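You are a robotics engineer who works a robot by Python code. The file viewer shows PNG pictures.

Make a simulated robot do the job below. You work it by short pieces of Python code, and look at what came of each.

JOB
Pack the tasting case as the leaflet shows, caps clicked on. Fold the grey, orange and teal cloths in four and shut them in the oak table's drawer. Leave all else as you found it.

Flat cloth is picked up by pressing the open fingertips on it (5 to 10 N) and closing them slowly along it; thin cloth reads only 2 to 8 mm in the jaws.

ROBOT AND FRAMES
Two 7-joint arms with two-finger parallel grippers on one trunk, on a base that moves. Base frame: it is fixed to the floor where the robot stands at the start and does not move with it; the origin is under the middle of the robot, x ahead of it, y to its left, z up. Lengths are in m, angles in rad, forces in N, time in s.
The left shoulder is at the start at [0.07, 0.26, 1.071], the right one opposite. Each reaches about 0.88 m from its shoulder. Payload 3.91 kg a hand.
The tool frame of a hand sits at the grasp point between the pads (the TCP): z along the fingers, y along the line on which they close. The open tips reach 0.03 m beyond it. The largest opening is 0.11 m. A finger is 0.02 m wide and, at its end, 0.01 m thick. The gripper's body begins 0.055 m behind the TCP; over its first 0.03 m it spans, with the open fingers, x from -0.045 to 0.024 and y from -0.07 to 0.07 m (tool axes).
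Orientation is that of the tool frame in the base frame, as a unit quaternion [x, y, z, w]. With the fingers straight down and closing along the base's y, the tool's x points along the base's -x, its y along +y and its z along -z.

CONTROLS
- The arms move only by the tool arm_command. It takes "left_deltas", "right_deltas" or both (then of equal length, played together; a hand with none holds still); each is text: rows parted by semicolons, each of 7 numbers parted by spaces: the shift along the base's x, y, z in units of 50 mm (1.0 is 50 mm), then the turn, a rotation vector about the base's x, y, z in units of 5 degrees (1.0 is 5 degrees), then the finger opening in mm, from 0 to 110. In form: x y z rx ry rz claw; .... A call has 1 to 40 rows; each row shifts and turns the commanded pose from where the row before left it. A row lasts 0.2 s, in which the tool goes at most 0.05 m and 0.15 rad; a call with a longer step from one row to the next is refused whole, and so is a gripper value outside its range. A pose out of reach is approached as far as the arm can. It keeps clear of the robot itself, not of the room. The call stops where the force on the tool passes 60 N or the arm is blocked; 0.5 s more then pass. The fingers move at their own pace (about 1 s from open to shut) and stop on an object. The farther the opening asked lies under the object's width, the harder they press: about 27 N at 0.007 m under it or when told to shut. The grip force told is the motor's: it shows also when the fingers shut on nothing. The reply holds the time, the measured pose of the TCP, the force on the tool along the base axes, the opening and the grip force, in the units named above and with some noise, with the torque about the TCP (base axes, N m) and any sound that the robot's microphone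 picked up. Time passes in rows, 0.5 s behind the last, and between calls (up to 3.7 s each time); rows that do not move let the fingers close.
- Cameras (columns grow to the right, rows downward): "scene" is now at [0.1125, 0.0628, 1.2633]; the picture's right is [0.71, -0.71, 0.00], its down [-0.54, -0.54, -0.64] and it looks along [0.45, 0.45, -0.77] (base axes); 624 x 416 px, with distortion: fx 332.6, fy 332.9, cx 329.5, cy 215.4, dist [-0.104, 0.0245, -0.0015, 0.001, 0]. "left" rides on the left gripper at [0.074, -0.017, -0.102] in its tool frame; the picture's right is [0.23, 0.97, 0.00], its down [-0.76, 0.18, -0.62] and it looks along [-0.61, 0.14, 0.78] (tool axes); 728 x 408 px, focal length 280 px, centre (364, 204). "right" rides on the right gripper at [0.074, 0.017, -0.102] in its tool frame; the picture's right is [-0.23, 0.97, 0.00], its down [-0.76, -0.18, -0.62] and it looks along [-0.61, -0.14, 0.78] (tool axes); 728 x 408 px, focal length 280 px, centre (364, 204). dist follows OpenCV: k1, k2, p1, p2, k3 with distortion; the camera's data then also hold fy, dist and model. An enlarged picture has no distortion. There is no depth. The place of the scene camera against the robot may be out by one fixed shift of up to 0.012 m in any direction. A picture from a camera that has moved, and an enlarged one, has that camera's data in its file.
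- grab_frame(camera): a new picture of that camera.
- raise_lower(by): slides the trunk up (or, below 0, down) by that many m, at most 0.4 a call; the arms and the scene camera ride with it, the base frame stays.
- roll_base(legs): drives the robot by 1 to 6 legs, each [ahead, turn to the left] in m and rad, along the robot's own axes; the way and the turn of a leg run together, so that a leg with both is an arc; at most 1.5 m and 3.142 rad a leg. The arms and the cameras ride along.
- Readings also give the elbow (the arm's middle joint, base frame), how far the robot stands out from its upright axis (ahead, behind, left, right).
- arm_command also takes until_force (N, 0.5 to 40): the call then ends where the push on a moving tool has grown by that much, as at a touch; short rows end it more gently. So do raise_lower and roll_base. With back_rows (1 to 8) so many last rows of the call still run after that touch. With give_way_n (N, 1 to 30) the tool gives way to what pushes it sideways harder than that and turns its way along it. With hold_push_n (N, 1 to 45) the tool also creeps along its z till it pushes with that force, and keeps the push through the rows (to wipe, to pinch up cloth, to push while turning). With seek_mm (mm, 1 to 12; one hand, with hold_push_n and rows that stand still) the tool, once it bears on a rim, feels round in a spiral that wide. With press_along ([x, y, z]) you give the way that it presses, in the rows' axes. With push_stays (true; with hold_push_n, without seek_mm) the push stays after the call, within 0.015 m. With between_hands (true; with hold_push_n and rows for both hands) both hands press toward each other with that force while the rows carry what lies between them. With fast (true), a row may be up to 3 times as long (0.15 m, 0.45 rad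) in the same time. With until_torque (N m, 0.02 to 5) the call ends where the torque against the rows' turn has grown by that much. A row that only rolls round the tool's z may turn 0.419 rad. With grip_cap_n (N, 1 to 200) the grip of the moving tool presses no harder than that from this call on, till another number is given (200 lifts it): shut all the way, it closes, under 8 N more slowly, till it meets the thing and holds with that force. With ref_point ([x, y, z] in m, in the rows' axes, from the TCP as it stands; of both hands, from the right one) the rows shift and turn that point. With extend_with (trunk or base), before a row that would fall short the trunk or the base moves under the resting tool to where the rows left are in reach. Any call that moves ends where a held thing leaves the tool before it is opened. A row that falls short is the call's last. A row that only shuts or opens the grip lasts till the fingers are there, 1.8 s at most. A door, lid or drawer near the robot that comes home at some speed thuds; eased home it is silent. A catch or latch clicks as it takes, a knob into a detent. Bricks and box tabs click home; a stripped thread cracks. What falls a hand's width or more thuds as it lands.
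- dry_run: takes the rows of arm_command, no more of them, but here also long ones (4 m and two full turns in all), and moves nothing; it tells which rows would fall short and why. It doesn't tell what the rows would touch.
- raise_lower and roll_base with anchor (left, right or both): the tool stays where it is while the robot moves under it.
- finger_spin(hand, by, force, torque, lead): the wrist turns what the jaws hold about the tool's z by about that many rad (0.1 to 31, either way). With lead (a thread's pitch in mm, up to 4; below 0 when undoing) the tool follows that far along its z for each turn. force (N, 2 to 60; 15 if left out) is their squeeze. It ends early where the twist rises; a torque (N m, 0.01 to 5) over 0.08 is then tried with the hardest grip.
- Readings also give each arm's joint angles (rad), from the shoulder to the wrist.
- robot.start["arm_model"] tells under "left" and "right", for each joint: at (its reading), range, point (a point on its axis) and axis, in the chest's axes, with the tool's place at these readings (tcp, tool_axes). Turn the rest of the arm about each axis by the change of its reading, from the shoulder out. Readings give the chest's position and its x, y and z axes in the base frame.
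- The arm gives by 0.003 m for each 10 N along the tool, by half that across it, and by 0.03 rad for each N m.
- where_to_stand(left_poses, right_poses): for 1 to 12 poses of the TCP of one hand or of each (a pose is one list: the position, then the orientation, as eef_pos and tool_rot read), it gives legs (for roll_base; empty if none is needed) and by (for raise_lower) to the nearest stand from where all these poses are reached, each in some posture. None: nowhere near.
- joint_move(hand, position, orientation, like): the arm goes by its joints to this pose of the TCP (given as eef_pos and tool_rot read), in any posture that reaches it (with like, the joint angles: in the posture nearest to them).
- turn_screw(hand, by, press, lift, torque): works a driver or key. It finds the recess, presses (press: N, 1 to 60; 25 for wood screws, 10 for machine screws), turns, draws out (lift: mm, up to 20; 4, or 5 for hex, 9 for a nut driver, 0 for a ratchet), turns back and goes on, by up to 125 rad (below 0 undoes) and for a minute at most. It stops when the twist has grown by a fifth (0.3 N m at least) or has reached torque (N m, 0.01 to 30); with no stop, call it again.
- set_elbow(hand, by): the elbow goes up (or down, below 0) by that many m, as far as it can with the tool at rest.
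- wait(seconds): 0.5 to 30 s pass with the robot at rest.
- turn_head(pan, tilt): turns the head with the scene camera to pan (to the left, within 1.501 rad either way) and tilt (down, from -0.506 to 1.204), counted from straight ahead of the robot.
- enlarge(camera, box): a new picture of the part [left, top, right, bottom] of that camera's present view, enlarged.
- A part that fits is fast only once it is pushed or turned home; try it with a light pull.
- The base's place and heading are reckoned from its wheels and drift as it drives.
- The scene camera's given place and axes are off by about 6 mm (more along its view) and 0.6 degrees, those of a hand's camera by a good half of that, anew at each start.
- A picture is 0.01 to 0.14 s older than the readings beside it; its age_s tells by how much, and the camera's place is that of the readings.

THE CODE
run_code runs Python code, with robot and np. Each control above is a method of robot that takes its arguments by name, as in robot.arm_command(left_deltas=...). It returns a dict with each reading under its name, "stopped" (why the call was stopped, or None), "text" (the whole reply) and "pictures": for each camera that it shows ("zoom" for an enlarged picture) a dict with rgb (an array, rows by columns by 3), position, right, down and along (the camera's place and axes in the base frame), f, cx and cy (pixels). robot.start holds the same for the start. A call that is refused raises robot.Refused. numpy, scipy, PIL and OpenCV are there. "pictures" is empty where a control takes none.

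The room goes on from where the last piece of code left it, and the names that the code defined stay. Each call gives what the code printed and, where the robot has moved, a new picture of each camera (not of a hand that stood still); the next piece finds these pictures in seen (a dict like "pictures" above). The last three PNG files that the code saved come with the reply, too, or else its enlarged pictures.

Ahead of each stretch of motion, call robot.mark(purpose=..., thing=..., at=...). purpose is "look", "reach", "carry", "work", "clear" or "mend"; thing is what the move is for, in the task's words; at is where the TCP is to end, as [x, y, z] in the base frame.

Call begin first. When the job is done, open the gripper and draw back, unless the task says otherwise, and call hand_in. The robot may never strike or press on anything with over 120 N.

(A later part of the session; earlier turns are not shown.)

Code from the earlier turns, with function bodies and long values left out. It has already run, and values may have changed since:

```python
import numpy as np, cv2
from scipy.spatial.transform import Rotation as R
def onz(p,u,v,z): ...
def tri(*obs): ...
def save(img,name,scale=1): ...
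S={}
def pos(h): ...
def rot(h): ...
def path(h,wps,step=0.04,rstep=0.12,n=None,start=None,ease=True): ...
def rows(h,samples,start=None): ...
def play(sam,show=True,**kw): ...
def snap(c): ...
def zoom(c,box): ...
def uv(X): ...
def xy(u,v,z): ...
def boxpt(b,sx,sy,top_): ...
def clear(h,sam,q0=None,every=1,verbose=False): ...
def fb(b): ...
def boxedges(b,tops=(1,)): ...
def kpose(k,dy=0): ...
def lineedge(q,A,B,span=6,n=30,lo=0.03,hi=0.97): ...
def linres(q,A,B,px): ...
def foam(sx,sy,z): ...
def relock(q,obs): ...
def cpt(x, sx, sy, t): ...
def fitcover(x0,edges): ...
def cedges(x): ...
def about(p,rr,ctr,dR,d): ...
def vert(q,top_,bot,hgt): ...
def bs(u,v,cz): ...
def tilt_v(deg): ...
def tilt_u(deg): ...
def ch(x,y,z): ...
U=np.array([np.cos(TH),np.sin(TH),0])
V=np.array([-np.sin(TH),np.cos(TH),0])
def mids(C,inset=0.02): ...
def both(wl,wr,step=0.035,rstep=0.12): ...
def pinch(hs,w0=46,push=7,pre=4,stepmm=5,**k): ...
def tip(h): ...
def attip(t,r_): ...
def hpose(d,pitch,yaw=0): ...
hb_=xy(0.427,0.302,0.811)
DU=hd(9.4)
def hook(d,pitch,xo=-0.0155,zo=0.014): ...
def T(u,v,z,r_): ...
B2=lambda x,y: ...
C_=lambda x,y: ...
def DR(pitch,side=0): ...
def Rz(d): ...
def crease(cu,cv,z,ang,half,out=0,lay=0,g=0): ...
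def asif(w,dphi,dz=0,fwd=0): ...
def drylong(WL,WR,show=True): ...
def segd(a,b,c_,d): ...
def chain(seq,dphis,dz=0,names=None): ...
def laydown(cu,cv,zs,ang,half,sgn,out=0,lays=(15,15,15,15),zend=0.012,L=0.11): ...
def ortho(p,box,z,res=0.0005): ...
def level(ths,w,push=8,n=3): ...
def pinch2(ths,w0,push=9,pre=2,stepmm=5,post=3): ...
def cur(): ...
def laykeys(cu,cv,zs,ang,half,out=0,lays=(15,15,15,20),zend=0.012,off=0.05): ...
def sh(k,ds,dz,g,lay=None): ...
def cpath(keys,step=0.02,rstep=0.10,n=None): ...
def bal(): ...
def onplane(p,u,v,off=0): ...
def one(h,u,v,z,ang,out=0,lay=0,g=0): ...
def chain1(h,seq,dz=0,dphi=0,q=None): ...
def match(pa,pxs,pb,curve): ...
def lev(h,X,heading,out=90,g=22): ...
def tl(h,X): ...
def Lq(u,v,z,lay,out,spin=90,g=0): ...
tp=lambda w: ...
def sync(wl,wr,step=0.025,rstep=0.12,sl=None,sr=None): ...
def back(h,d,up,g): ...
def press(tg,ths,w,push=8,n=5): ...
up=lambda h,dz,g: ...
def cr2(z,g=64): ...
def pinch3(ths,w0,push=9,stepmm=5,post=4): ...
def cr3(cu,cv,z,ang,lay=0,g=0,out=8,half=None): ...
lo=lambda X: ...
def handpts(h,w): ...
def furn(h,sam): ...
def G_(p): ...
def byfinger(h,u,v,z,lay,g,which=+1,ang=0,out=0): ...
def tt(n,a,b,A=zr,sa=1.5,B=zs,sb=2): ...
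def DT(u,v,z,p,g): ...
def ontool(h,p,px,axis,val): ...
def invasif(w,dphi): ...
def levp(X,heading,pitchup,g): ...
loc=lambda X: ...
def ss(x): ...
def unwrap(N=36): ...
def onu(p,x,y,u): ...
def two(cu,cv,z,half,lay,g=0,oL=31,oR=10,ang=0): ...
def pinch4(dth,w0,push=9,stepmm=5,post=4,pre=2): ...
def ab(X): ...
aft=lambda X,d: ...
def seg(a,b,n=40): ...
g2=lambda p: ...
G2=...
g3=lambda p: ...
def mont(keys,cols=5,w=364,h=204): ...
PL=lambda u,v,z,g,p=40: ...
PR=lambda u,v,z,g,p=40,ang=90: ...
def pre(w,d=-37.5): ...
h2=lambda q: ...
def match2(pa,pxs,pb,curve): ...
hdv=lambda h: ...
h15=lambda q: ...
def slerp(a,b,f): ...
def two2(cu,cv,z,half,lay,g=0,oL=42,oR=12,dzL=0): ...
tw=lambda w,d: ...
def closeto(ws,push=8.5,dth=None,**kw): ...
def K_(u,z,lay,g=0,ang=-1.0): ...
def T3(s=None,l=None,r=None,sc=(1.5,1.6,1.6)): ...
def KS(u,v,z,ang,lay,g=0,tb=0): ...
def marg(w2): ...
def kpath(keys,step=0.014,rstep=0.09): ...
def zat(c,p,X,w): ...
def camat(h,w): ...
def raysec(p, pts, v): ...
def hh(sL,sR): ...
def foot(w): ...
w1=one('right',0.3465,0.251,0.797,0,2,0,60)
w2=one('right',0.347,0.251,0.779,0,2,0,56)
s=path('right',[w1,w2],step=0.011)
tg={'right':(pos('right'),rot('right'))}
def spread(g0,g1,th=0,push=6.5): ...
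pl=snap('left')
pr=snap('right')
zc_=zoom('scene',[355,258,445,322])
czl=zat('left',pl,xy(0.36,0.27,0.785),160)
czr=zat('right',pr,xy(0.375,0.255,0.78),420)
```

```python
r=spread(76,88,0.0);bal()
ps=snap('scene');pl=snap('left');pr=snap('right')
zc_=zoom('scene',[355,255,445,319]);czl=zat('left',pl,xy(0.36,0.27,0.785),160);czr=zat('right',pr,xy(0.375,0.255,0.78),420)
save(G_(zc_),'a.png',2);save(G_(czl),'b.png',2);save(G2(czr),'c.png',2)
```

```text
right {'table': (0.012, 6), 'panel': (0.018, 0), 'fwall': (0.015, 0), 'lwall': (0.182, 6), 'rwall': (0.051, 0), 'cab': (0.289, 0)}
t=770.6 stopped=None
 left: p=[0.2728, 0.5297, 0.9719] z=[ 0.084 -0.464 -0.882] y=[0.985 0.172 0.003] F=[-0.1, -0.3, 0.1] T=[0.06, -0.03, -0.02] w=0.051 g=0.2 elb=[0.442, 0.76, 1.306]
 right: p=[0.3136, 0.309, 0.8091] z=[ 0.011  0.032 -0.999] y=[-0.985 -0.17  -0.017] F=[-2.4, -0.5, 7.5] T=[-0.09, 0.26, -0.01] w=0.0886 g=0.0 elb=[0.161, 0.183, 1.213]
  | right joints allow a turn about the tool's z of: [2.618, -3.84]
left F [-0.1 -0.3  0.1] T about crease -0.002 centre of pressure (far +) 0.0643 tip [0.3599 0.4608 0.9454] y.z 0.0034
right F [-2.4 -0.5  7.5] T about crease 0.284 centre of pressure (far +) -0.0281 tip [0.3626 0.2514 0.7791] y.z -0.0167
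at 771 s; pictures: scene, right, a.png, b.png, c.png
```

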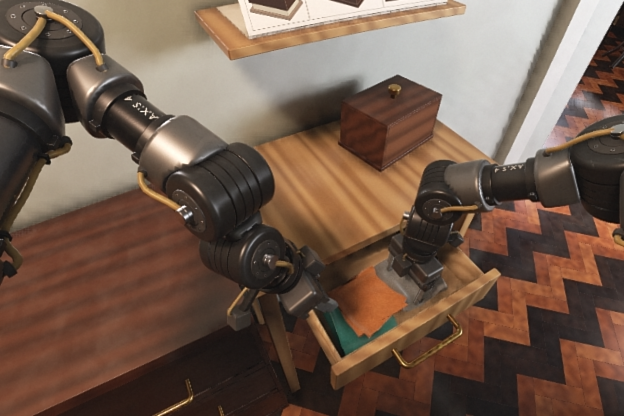

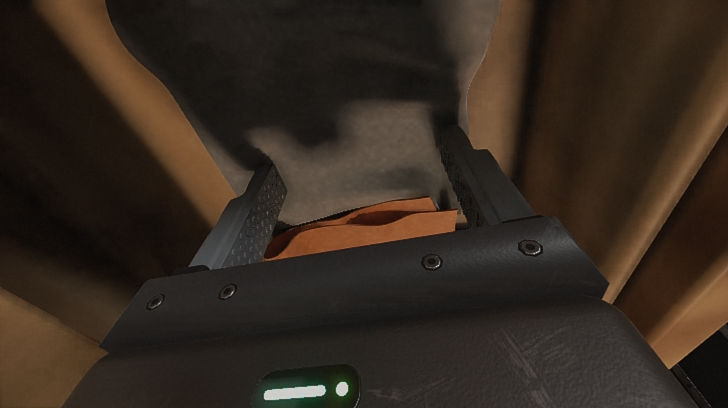

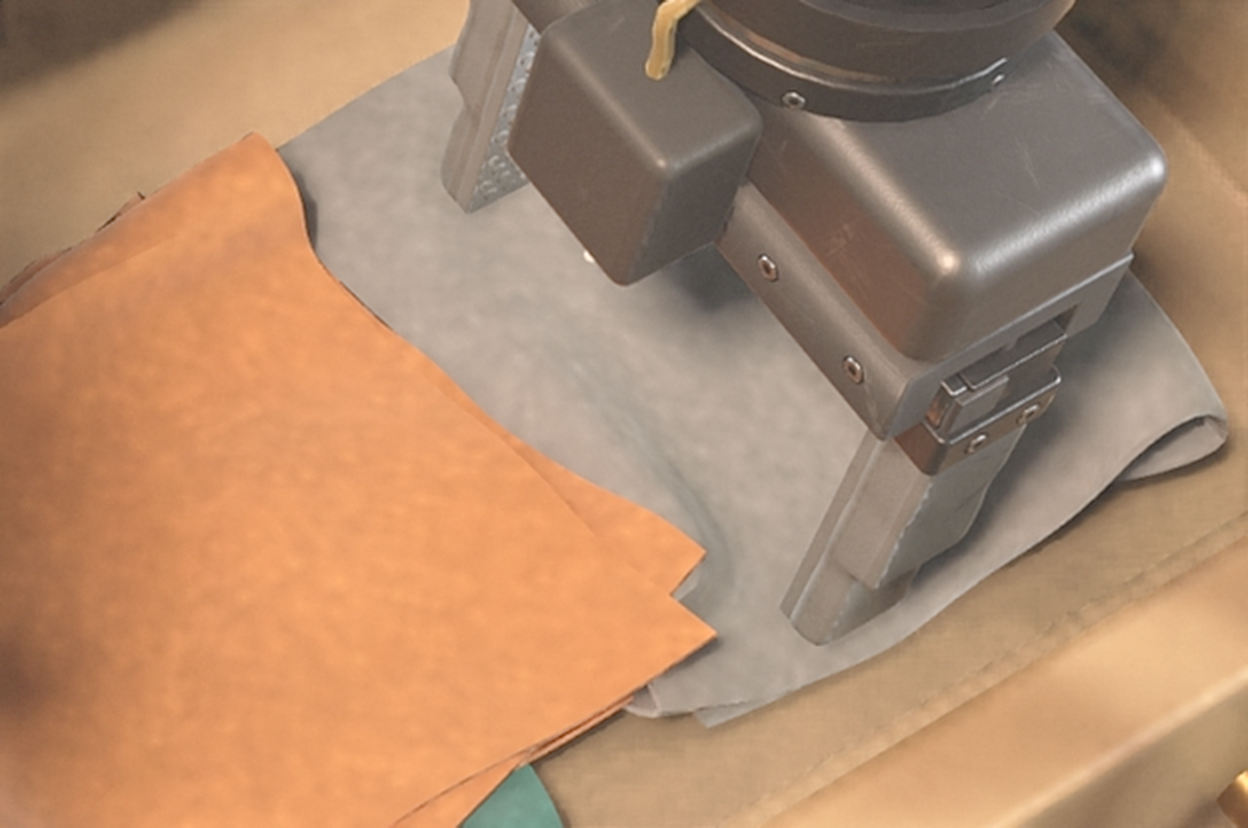

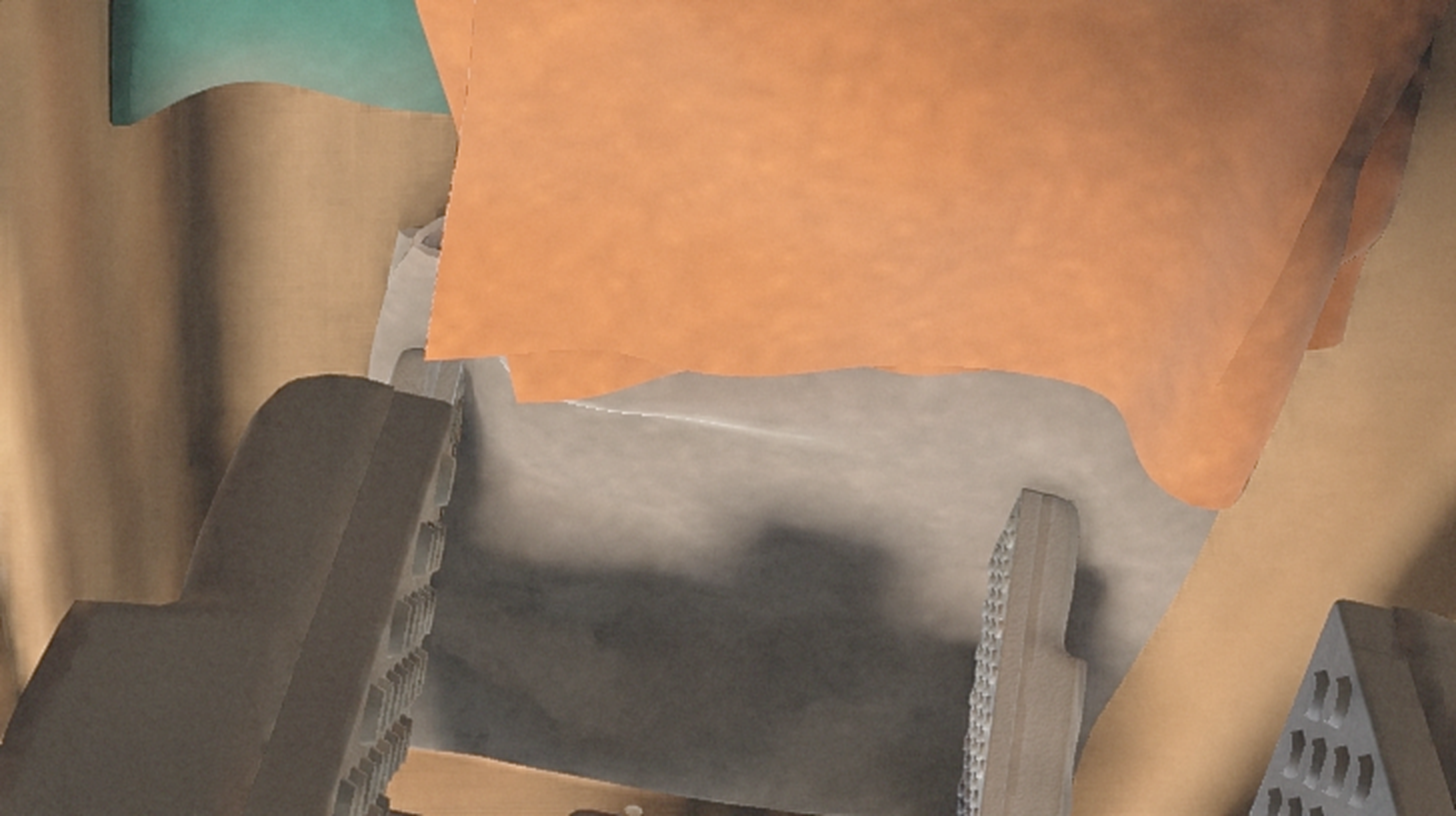

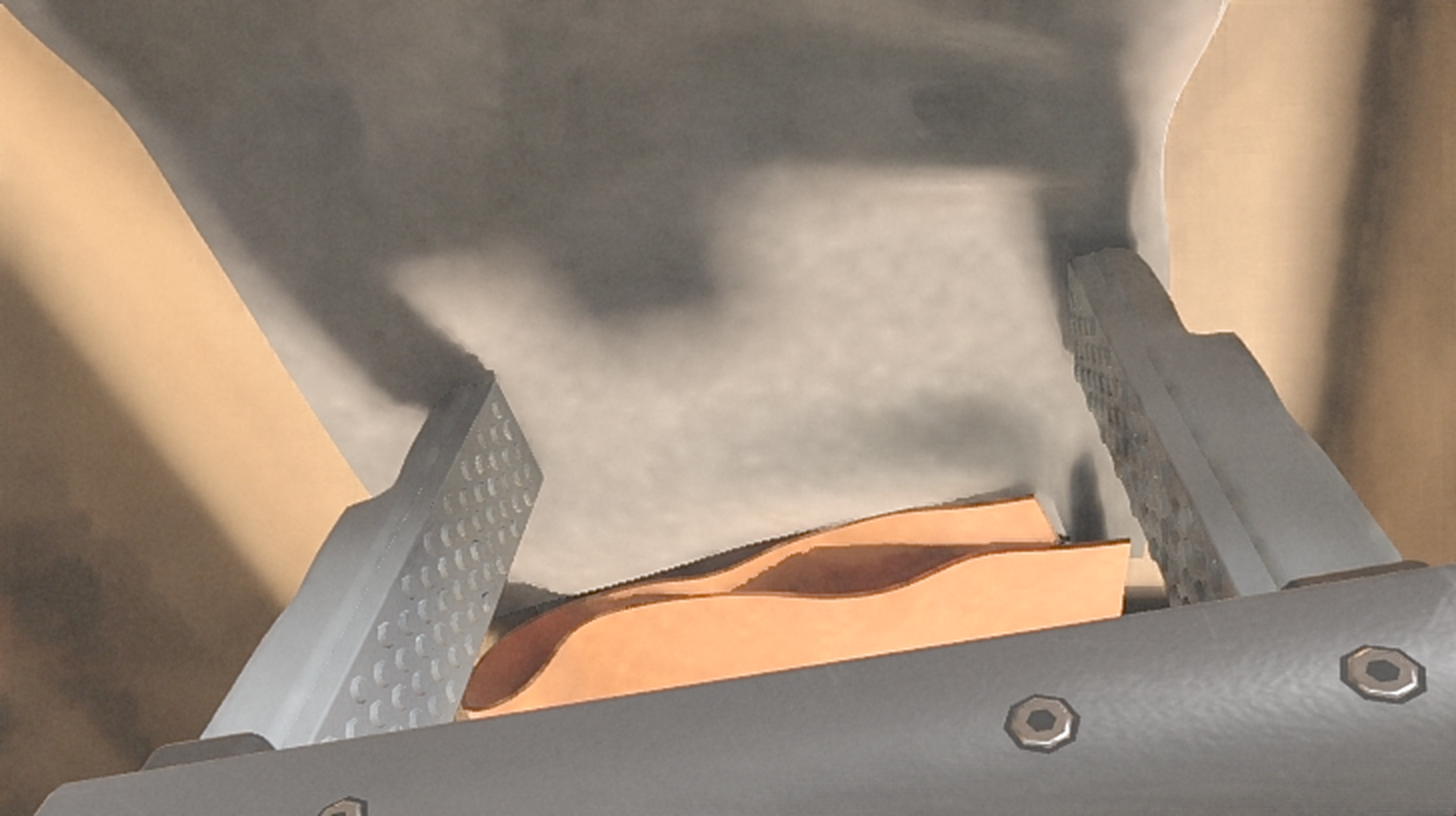

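```python
r=spread(88,96,0.004,push=6);bal()
ps=snap('scene');save(G_(zoom('scene',[355,255,445,319])),'a.png',2)
t0=tip('right');r0=rot('right')
s=path('right',[(attip(t0+[0,0,0.012],r0)[0],r0,96),(attip(t0+[0,0,0.06]-0.008*U-0.01*V,r0)[0],r0,90)],step=0.014)
furn('right',s)
robot.mark(purpose='clear',thing='grey cloth',at=[float(x) for x in s[-1][0]])
r=play({'right':s})
ps=snap('scene');pl=snap('left');pr=snap('right')
zc_=zoom('scene',[335,252,455,342]);czl=zat('left',pl,xy(0.36,0.28,0.785),190);czr=zat('right',pr,xy(0.37,0.25,0.785),400)
save(G_(zc_),'b.png',2);save(G2(czr),'c.png',2)
```

```text
right {'table': (0.007, 4), 'panel': (0.024, 0), 'fwall': (0.019, 0), 'lwall': (0.182, 4), 'rwall': (0.052, 4), 'cab': (0.289, 0)}
t=771.8 stopped=None
 left: p=[0.2728, 0.5296, 0.9718] z=[ 0.084 -0.464 -0.882] y=[0.985 0.172 0.003] F=[-0.3, -0.4, 0.0] T=[0.06, -0.05, 0.0] w=0.051 g=0.0 elb=[0.442, 0.76, 1.306]
 right: p=[0.3173, 0.3097, 0.8089] z=[ 0.004  0.033 -0.999] y=[-0.985 -0.17  -0.01 ] F=[-2.6, 0.1, 7.5] T=[-0.09, 0.24, -0.02] w=0.0961 g=0.1 elb=[0.163, 0.186, 1.212]
  | right joints allow a turn about the tool's z of: [2.618, -3.84]
left F [-0.3 -0.4  0. ] T about crease -0.029 centre of pressure (far +) inf tip [0.3599 0.4607 0.9453] y.z 0.0034
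right F [-2.6  0.1  7.5] T about crease 0.264 centre of pressure (far +) -0.0251 tip [0.3661 0.2515 0.7789] y.z -0.0098
right {'table': (0.007, 0), 'panel': (0.027, 0), 'fwall': (0.021, 2), 'lwall': (0.182, 0), 'rwall': (0.057, 0), 'cab': (0.289, 0)}
t=773.7 stopped=None
 left: p=[0.2732, 0.5293, 0.9717] z=[ 0.082 -0.463 -0.883] y=[0.985 0.171 0.002] F=[-0.4, -0.6, -0.2] T=[0.07, -0.06, 0.01] w=0.051 g=0.1 elb=[0.442, 0.76, 1.306]
 right: p=[0.3119, 0.2983, 0.8663] z=[ 0.008  0.04  -0.999] y=[-0.985 -0.17  -0.015] F=[-0.3, 0.3, -0.6] T=[-0.06, -0.05, -0.02] w=0.0902 g=0.0 elb=[0.15, 0.164, 1.254]
  | right joints allow a turn about the tool's z of: [2.443, -3.84]
at 774 s; pictures: scene, right, a.png, b.png, c.png
```

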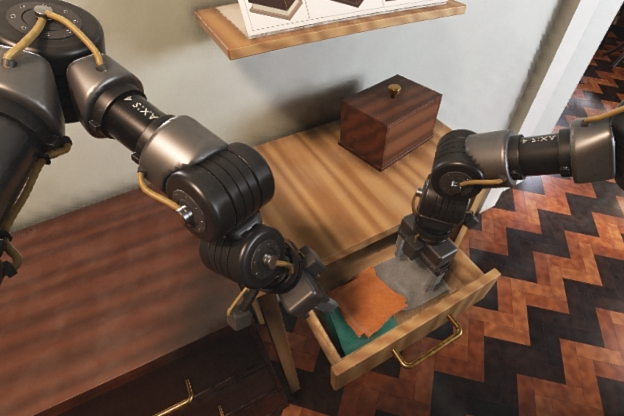

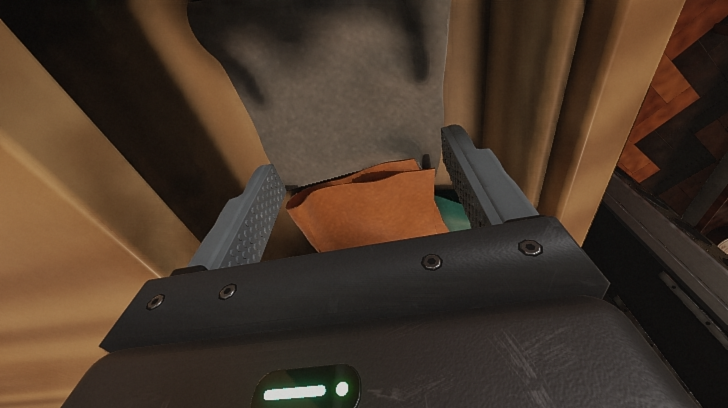

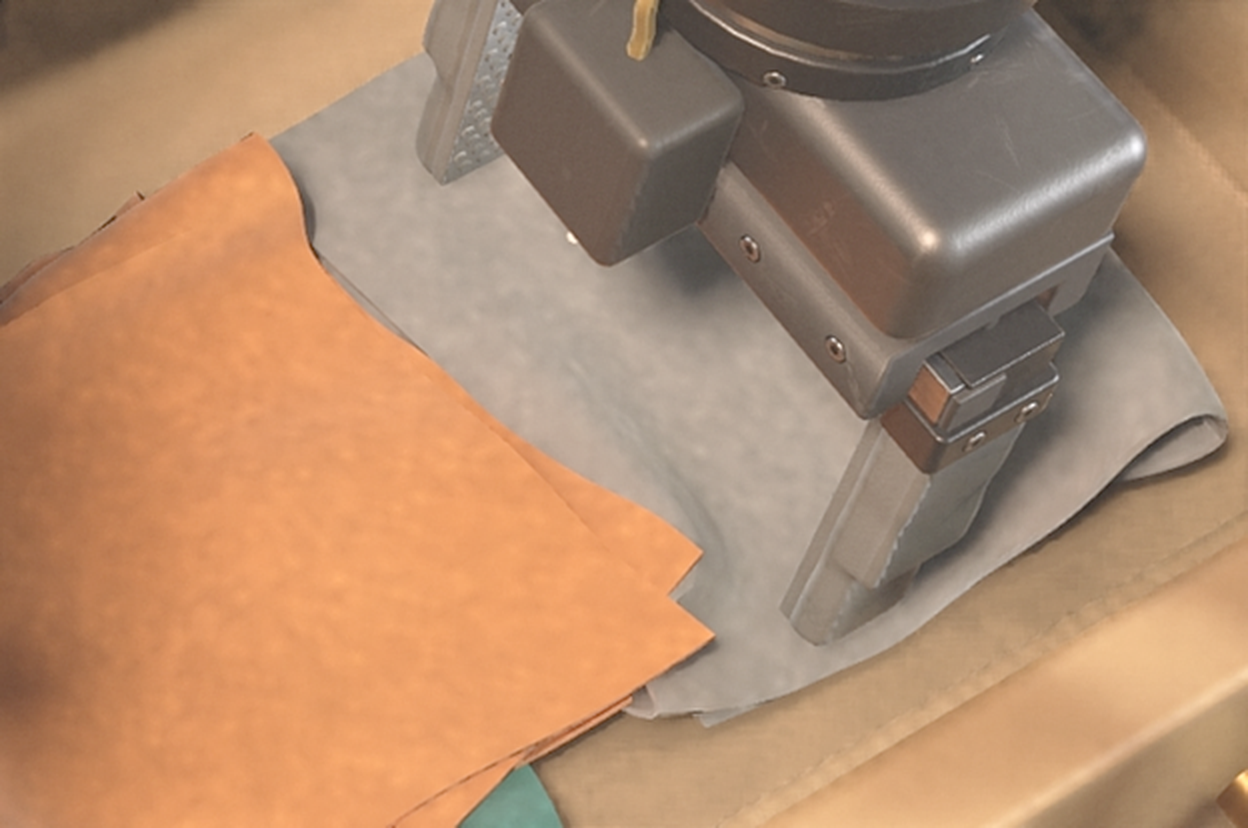

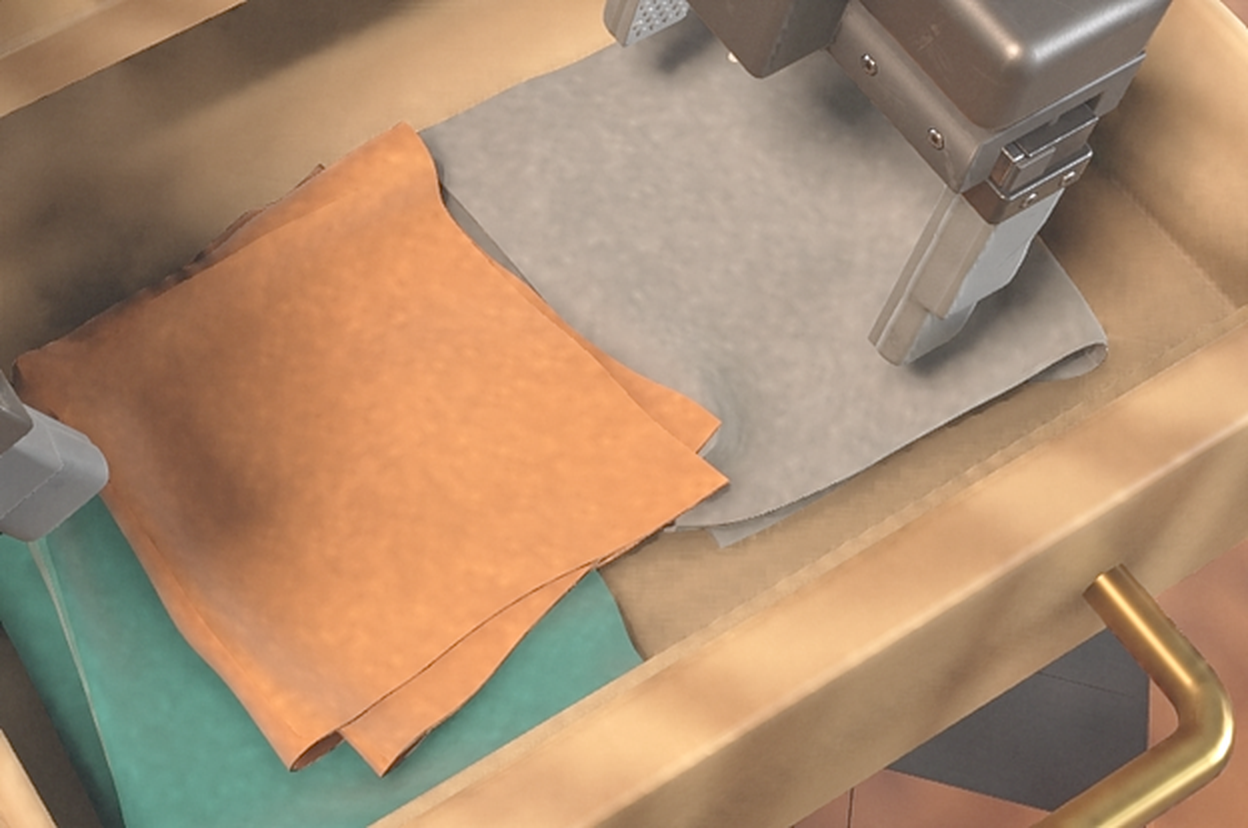

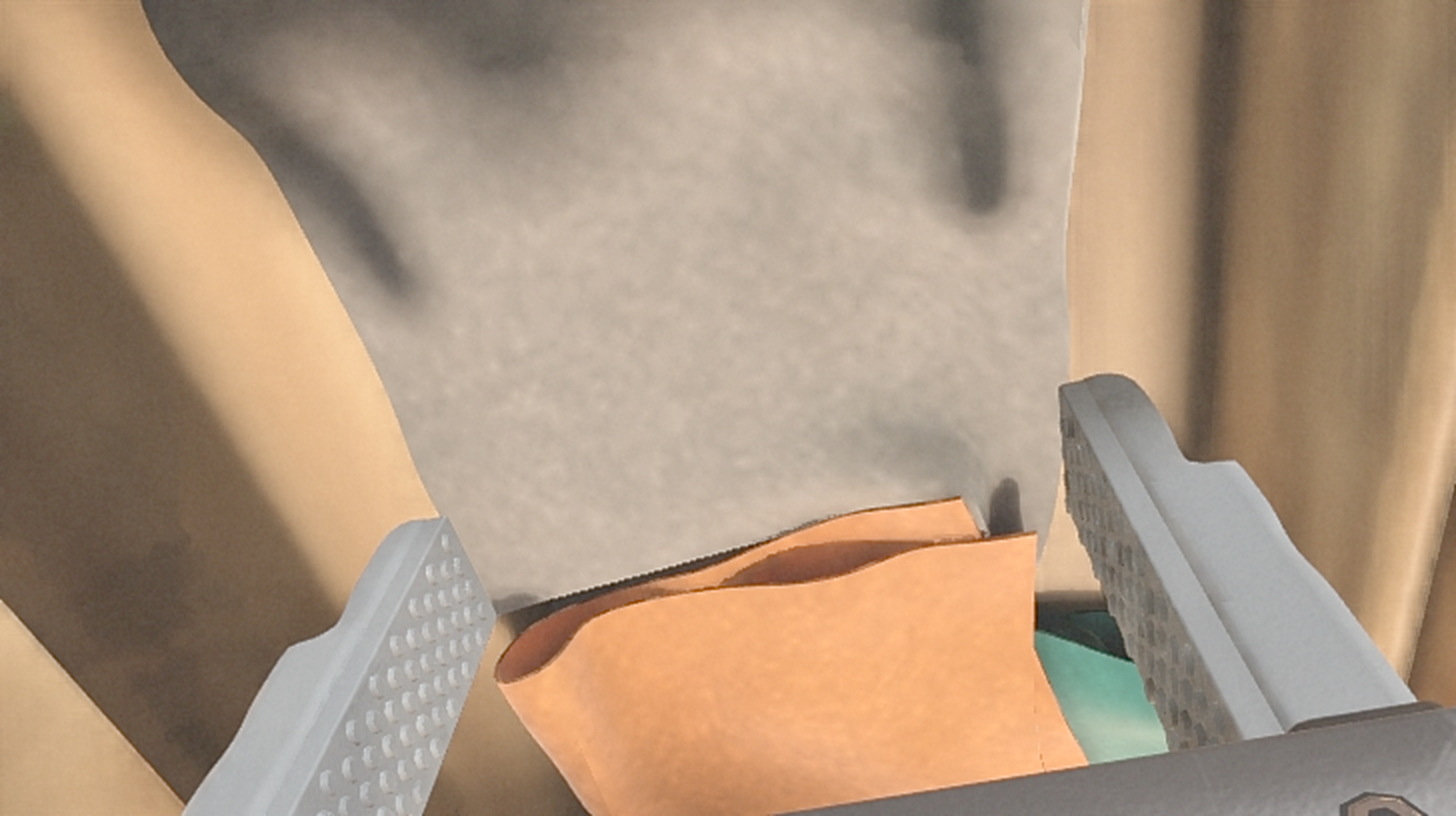

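```python
zl2=zoom('left',[250,0,470,124]);zl3=zat('left',pl,xy(0.365,0.28,0.79),150);zr3=zoom('right',[270,125,480,243])
save(G_(zl2),'a.png',2);save(G_(zl3),'b.png',2);save(G2(zr3),'c.png',2)
```

```text
at 774 s; pictures: a.png, b.png, c.png
```

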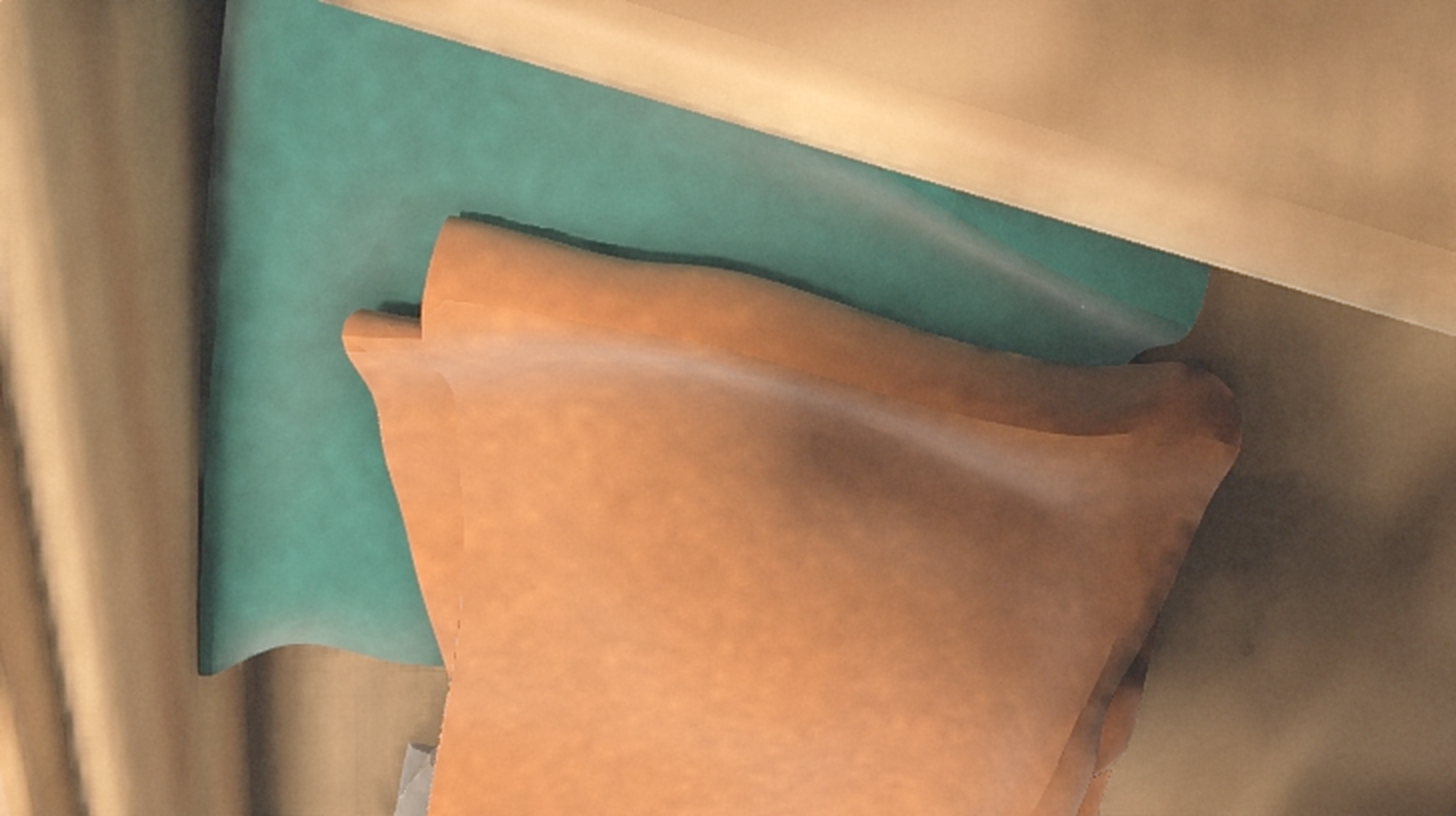

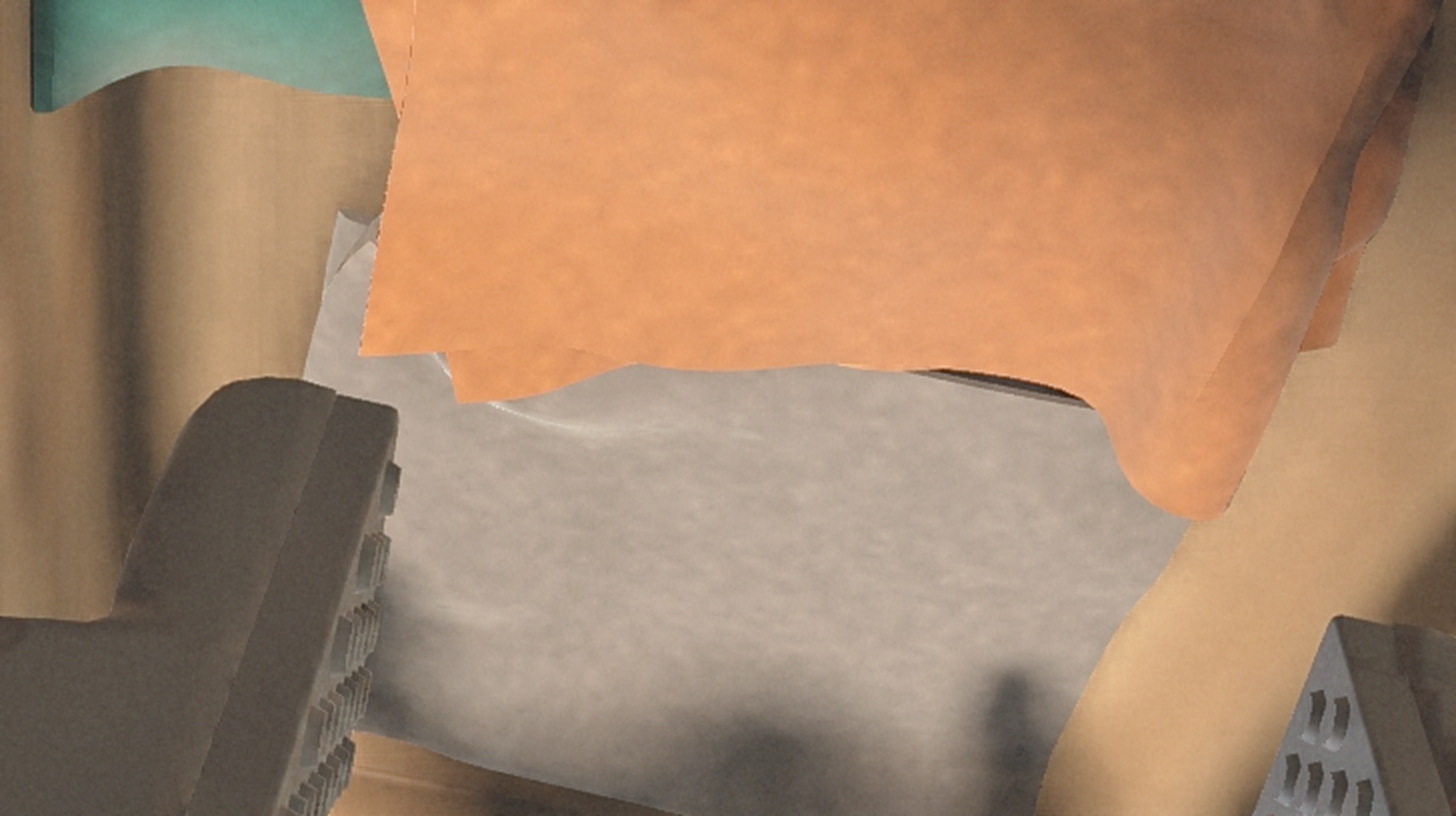

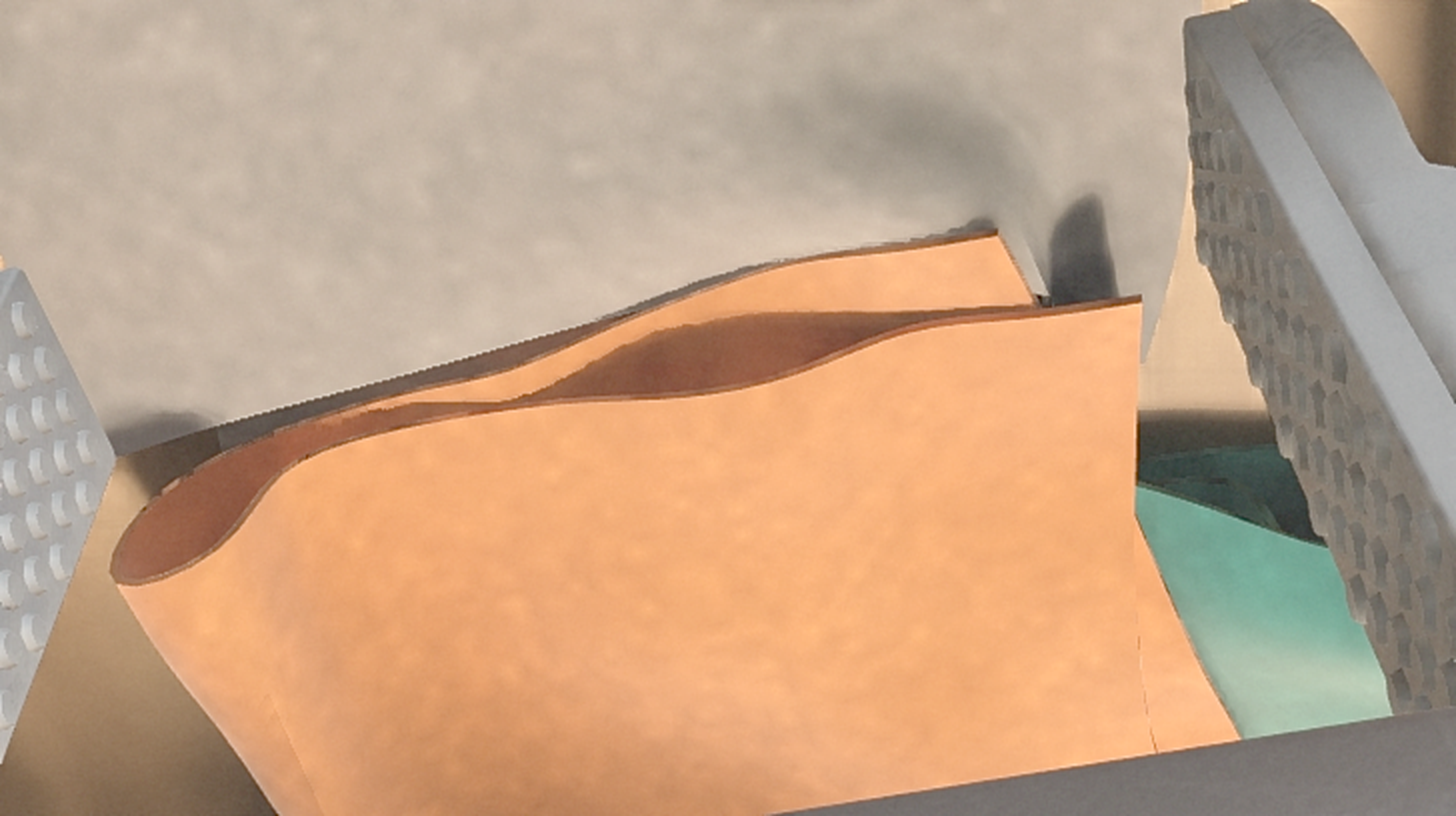

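```python
for n,l,r_ in [('top corner',(360,355),(1140,300)),('2nd corner',(457,402),(997,232)),('far ear',(1200,520),(130,583))]:
    X,e=tri((zl3,l[0]/2,l[1]/2),(zr3,r_[0]/2,r_[1]/2));print(n,uv(X).round(4),e)
print('grey L1 corner',uv(onz(zr3,118/2,457/2,0.78)).round(3),'L2 far edge',uv(onz(zr3,218/2,440/2,0.776)).round(3))
print('grey bottom corner (earlier)',(0.427,0.277))
for n,s,l in [('folded corner',(20,360),(1238,440)),('outer loop',(293,770),(450,217)),('inner loop',(383,775),(345,330))]:
    X,e=tri((zc_,s[0]/2,s[1]/2),(zl2,l[0]/2,l[1]/2));print(n,uv(X).round(4),e)
o1=ortho(G_(ps),(0.25,0.50,0.11,0.50),0.785,res=0.0004);save(o1,'a.png',1.3)
print(hb_,uv(hb_),uv(hb_-0.213*DU))
```

```text
top corner [0.3148 0.2839 0.7965] [0.0014, 0.0014]
2nd corner [0.3282 0.2741 0.7936] [0.0013, 0.0013]
far ear [0.4304 0.2928 0.8016] [0.0009, 0.0009]
grey L1 corner [0.437 0.291 0.78 ] L2 far edge [0.426 0.294 0.776]
grey bottom corner (earlier) (0.427, 0.277)
folded corner [0.4251 0.4191 0.8068] [0.0037, 0.0037]
outer loop [0.3141 0.4146 0.7978] [0.0026, 0.0026]
inner loop [0.3015 0.3999 0.8051] [0.0023, 0.0023]
[0.3687 0.3709 0.811 ] [0.427 0.302 0.811] [0.214  0.3039 0.811 ]
at 774 s; pictures: a.png
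```

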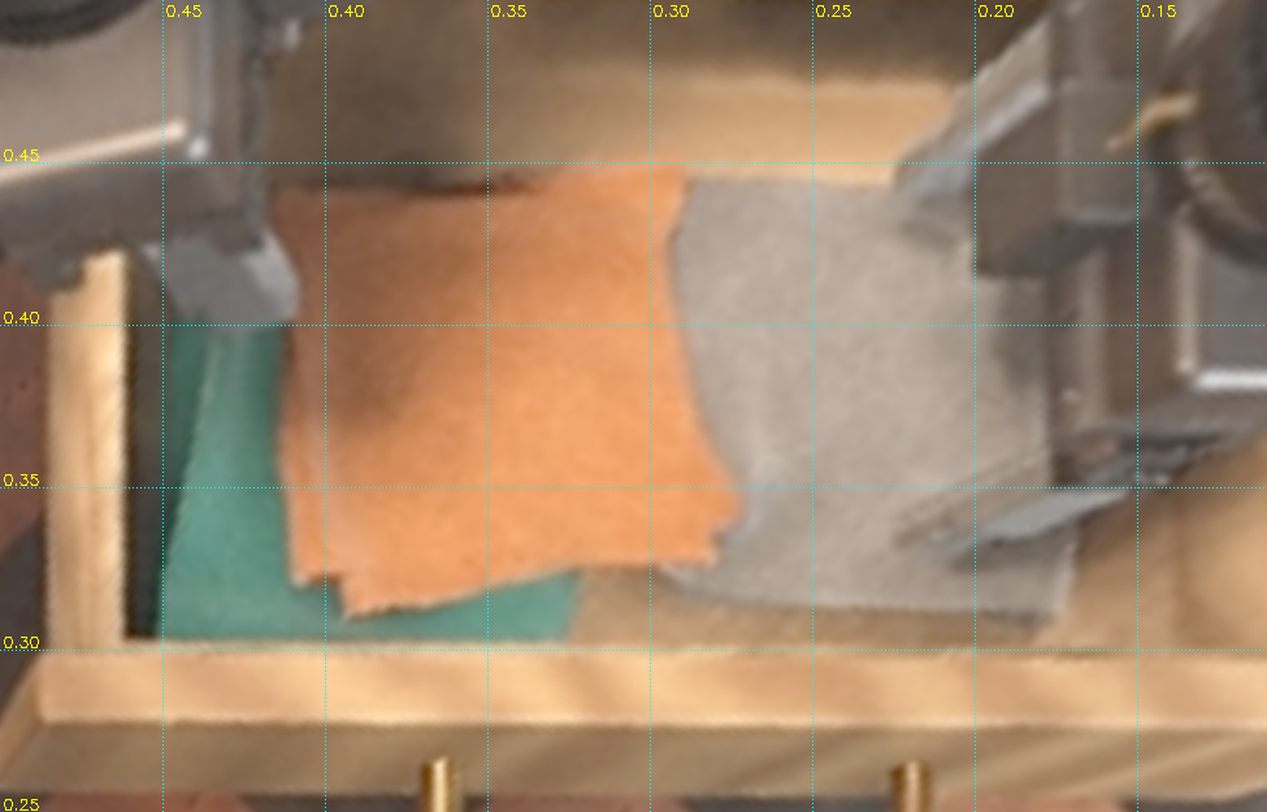

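```python
def PU(d,lay,z=0.823,g=0,v=0.303):
    """closed fingertips d in front of the shut drawer's front"""
    w=one('right',0.462-0.006,v,z,-0.5,0,lay,g);return (w[0]-d*DU,w[1],g)
def barclear(sam,ds):
    m=9
    for w,d in zip(sam,ds):
        o=[];g=w[2]/1000
        for x in(-0.01,0,0.01):
            for sy in(-1,1):
                for z in np.linspace(0.03,-0.055,18): o.append((x,sy*(g/2+np.interp(-z,[-0.03,-0.01,0.0,0.05],[0.01,0.012,0.018,0.02])),z))
        X=np.vstack([w[0]+w[1].apply(np.array(o)),handpts('right',w)]);x=np.c_[X@U,X[:,2]]
        m=min(m,np.linalg.norm(x-[0.427-d,0.811],axis=1).min()-0.006)
    return round(m,4)
for lay in(45,50,55):
    seq=[PU(0.23,lay),PU(0.213,lay),PU(0.1,lay),PU(0,lay)]
    print(lay,barclear(seq[1:],[0.213,0.1,0]));furn('right',seq[-1:]);chain1('right',seq)
```

```text
45 0.0117
right {'table': (0.009, 0), 'panel': (0.057, 0), 'fwall': (0.047, 0), 'lwall': (0.126, 0), 'rwall': (0.078, 0), 'cab': (0.235, 0)}
0 err 0.05 m 0.17 [ 0.73  0.93 -1.83  2.35  0.36 -0.96 -0.69] elbow [-0.13  0.08  1.06] wrist [0.07 0.31 0.98]
1 err 0.00 m 0.19 [ 0.78  0.9  -1.82  2.32  0.27 -0.98 -0.6 ] elbow [-0.11  0.08  1.06] wrist [0.09 0.31 0.98]
2 err 0.01 m 0.44 [ 0.98  0.66 -1.71  2.07 -0.25 -0.94 -0.08] elbow [0.   0.09 1.07] wrist [0.2  0.31 0.98]
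3 err 0.00 m 0.74 [ 1.05  0.45 -1.62  1.77 -0.43 -0.81  0.04] elbow [0.08 0.12 1.07] wrist [0.3  0.3  0.98]
50 0.0103
right {'table': (0.013, 0), 'panel': (0.049, 0), 'fwall': (0.045, 0), 'lwall': (0.126, 0), 'rwall': (0.075, 0), 'cab': (0.235, 0)}
0 err 0.04 m 0.19 [ 0.64  0.93 -1.84  2.33  0.58 -0.85 -0.9 ] elbow [-0.14  0.09  1.05] wrist [0.06 0.31 0.96]
1 err 0.00 m 0.21 [ 0.68  0.9  -1.82  2.3   0.52 -0.87 -0.84] elbow [-0.13  0.09  1.04] wrist [0.07 0.31 0.96]
2 err 0.01 m 0.44 [ 0.88  0.69 -1.71  2.07  0.05 -0.91 -0.36] elbow [-0.02  0.09  1.05] wrist [0.19 0.31 0.96]
3 err 0.00 m 0.72 [ 0.96  0.49 -1.6   1.79 -0.22 -0.81 -0.17] elbow [0.05 0.12 1.05] wrist [0.29 0.3  0.96]
55 0.008
right {'table': (0.017, 0), 'panel': (0.036, 0), 'fwall': (0.041, 0), 'lwall': (0.126, 0), 'rwall': (0.072, 0), 'cab': (0.235, 0)}
0 err 0.04 m 0.22 [ 0.59  0.93 -1.86  2.3   0.73 -0.72 -1.01] elbow [-0.15  0.1   1.04] wrist [0.05 0.31 0.95]
1 err 0.00 m 0.24 [ 0.61  0.9  -1.84  2.27  0.68 -0.75 -0.97] elbow [-0.14  0.1   1.03] wrist [0.06 0.31 0.95]
2 err 0.01 m 0.46 [ 0.81  0.7  -1.74  2.06  0.3  -0.84 -0.58] elbow [-0.04  0.1   1.03] wrist [0.18 0.31 0.95]
3 err 0.00 m 0.72 [ 0.9   0.51 -1.62  1.79  0.01 -0.78 -0.35] elbow [0.04 0.12 1.03] wrist [0.28 0.3  0.95]
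at 774 s; pictures: none, as the robot has not moved
```

```python
wps=[one('right',0.338,0.255,0.888,0,0,8,55),one('right',0.275,0.285,0.90,0,0,30,15),one('right',0.222,0.30,0.872,-0.5,0,48,0),PU(0.224,52,0.828)]
sA=path('right',wps,step=0.022,rstep=0.10)
print(len(sA));furn('right',sA);print('bar',barclear(sA,[0.213]*len(sA)))
print(robot.dry_run(right_deltas=rows('right',sA))['text'])
chain1('right',sA[::3]);hh([(pos('left'),rot('left'),50)]*2,[sA[-1],PU(0,52)])
```

```text
14
right {'table': (0.029, 0), 'panel': (0.011, 13), 'fwall': (0.025, 0), 'lwall': (0.16, 13), 'rwall': (0.103, 0), 'cab': (0.292, 4)}
bar 0.008
every row is in reach
0 err 0.00 m 0.45 [ 1.64  0.26 -2.12  1.64 -0.99  0.03  0.73] elbow [0.17 0.13 1.26] wrist [0.35 0.24 1.07]
1 err 0.00 m 0.48 [ 1.72  0.39 -2.07  1.98 -0.98 -0.21  0.9 ] elbow [0.13 0.1  1.29] wrist [0.28 0.26 1.11]
2 err 0.00 m 0.18 [ 1.64  0.56 -2.07  2.34 -0.9  -0.68  0.94] elbow [0.08 0.07 1.26] wrist [0.18 0.28 1.09]
3 err 0.04 m 0.04 [ 0.92  0.95 -1.65  2.47 -0.34 -1.06 -0.05] elbow [-0.1   0.06  1.1 ] wrist [0.08 0.3  1.04]
4 err 0.02 m 0.17 [ 0.42  0.95 -1.49  2.35  0.39 -0.85 -0.91] elbow [-0.18  0.12  1.03] wrist [0.06 0.31 0.97]
hand-hand (0.104, 1)
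at 774 s; pictures: scene
```

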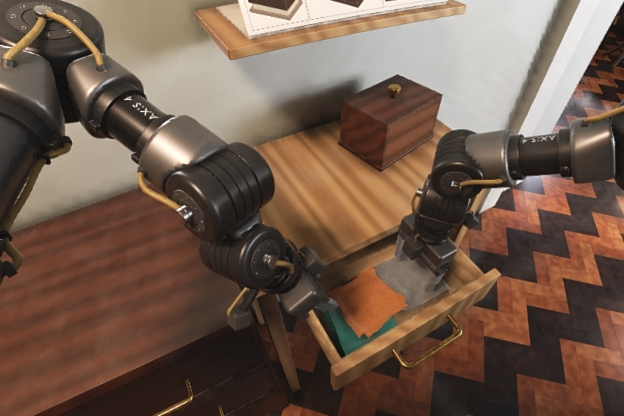

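```python
wps=[one('right',0.335,0.252,0.886,0,0,4,55),one('right',0.275,0.275,0.895,0,3,14,15),one('right',0.231,0.295,0.872,-0.5,2,24,0),PU(0.222,30,0.828)]
sA=path('right',wps,step=0.022,rstep=0.10)
print(len(sA));furn('right',sA);print('bar',barclear(sA,[0.213]*len(sA)))
steps=[0.004,0.004,0.005,0.008,0.011]+[0.014]*10+[0.011,0.008,0.005,0.003]
ds=0.222-np.cumsum(steps);print(ds.round(3))
sB=[PU(d,np.interp(-d,[-0.205,-0.06],[30,52]),np.interp(-d,[-0.205,-0.06],[0.828,0.823])) for d in ds]
sC=[PU(d,52) for d in np.arange(ds[-1]-0.004,-0.012,-0.004)]
print('bar',barclear(sB,np.minimum(ds,0.213)));furn('right',sB[-6:]+[PU(0,52)])
print(robot.dry_run(right_deltas=rows('right',sA+sB+sC[::2]))['text'])
chain1('right',(sA+sB)[::3])
```

```text
13
right {'table': (0.028, 0), 'panel': (0.006, 12), 'fwall': (0.025, 0), 'lwall': (0.15, 12), 'rwall': (0.102, 0), 'cab': (0.282, 12)}
bar 0.0104
[0.218 0.214 0.209 0.201 0.19  0.176 0.162 0.148 0.134 0.12  0.106 0.092 0.078 0.064 0.05  0.039 0.031 0.026 0.023]
bar 0.0095
right {'table': (0.015, 6), 'panel': (0.0, 0), 'fwall': (0.0, 1), 'lwall': (0.125, 0), 'rwall': (0.074, 6), 'cab': (0.235, 6)}
every row is in reach
0 err 0.00 m 0.44 [ 1.64  0.26 -2.12  1.63 -1.    0.05  0.73] elbow [0.17 0.13 1.26] wrist [0.35 0.24 1.06]
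1 err 0.00 m 0.45 [ 1.72  0.35 -2.08  1.91 -1.02 -0.08  0.88] elbow [0.14 0.11 1.29] wrist [0.3  0.25 1.11]
2 err 0.00 m 0.30 [ 1.7   0.51 -2.07  2.22 -0.96 -0.35  0.95] elbow [0.09 0.08 1.28] wrist [0.22 0.27 1.11]
3 err 0.00 m 0.10 [ 1.54  0.6  -2.1   2.41 -0.9  -0.77  0.93] elbow [0.06 0.06 1.22] wrist [0.14 0.29 1.07]
4 err 0.01 m 0.16 [ 1.31  0.66 -2.05  2.35 -0.74 -0.98  0.66] elbow [0.03 0.06 1.16] wrist [0.12 0.31 1.02]
5 err 0.00 m 0.19 [ 1.32  0.64 -2.03  2.32 -0.77 -0.96  0.68] elbow [0.04 0.06 1.16] wrist [0.14 0.31 1.02]
6 err 0.00 m 0.26 [ 1.25  0.65 -1.96  2.25 -0.62 -0.97  0.48] elbow [0.03 0.07 1.14] wrist [0.16 0.31 1.01]
7 err 0.01 m 0.35 [ 1.16  0.66 -1.91  2.16 -0.34 -0.97  0.17] elbow [0.02 0.07 1.11] wrist [0.18 0.31 0.99]
8 err 0.01 m 0.46 [ 1.08  0.63 -1.89  2.06 -0.06 -0.92 -0.1 ] elbow [0.02 0.08 1.09] wrist [0.2  0.31 0.97]
9 err 0.00 m 0.57 [ 1.05  0.58 -1.88  1.94  0.08 -0.86 -0.22] elbow [0.04 0.09 1.08] wrist [0.23 0.3  0.96]
10 err 0.00 m 0.64 [ 1.06  0.53 -1.84  1.87  0.01 -0.83 -0.16] elbow [0.05 0.1  1.08] wrist [0.26 0.3  0.96]
at 774 s; pictures: scene
```

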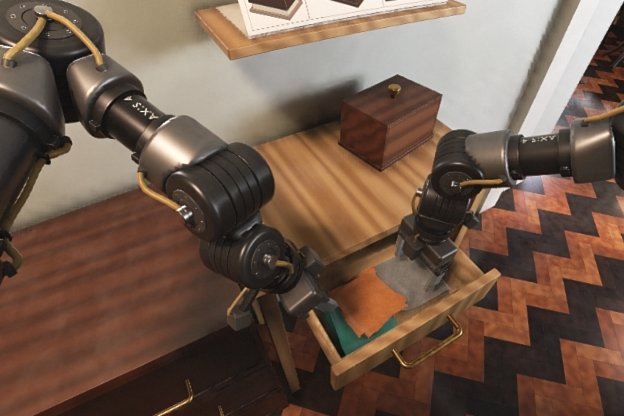

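```python
robot.mark(purpose='reach',thing="oak table's drawer",at=[float(x) for x in sA[-1][0]])
r=play({'right':sA})
ps=snap('scene');pr=snap('right');pl=snap('left')
save(G_(zoom('scene',[310,240,500,375])),'a.png',2);save(G_(pr),'b.png',2)
print(uv(tip('right')).round(4))
```

```text
t=776.8 stopped=None
 left: p=[0.2731, 0.5291, 0.9716] z=[ 0.082 -0.463 -0.883] y=[0.985 0.171 0.002] F=[-0.5, -0.5, 0.1] T=[0.08, -0.07, 0.02] w=0.051 g=0.0 elb=[0.442, 0.76, 1.306]
 right: p=[0.1634, 0.3385, 0.8541] z=[ 0.495  0.078 -0.865] y=[-0.854 -0.139 -0.501] F=[-0.4, 0.1, -0.2] T=[-0.06, -0.07, -0.02] w=0.0 g=16.3 elb=[0.028, 0.068, 1.163]
  | right joints allow a turn about the tool's z of: [2.269, -3.665]
[0.2342 0.3051 0.8281]
at 777 s; pictures: scene, right, a.png, b.png
```

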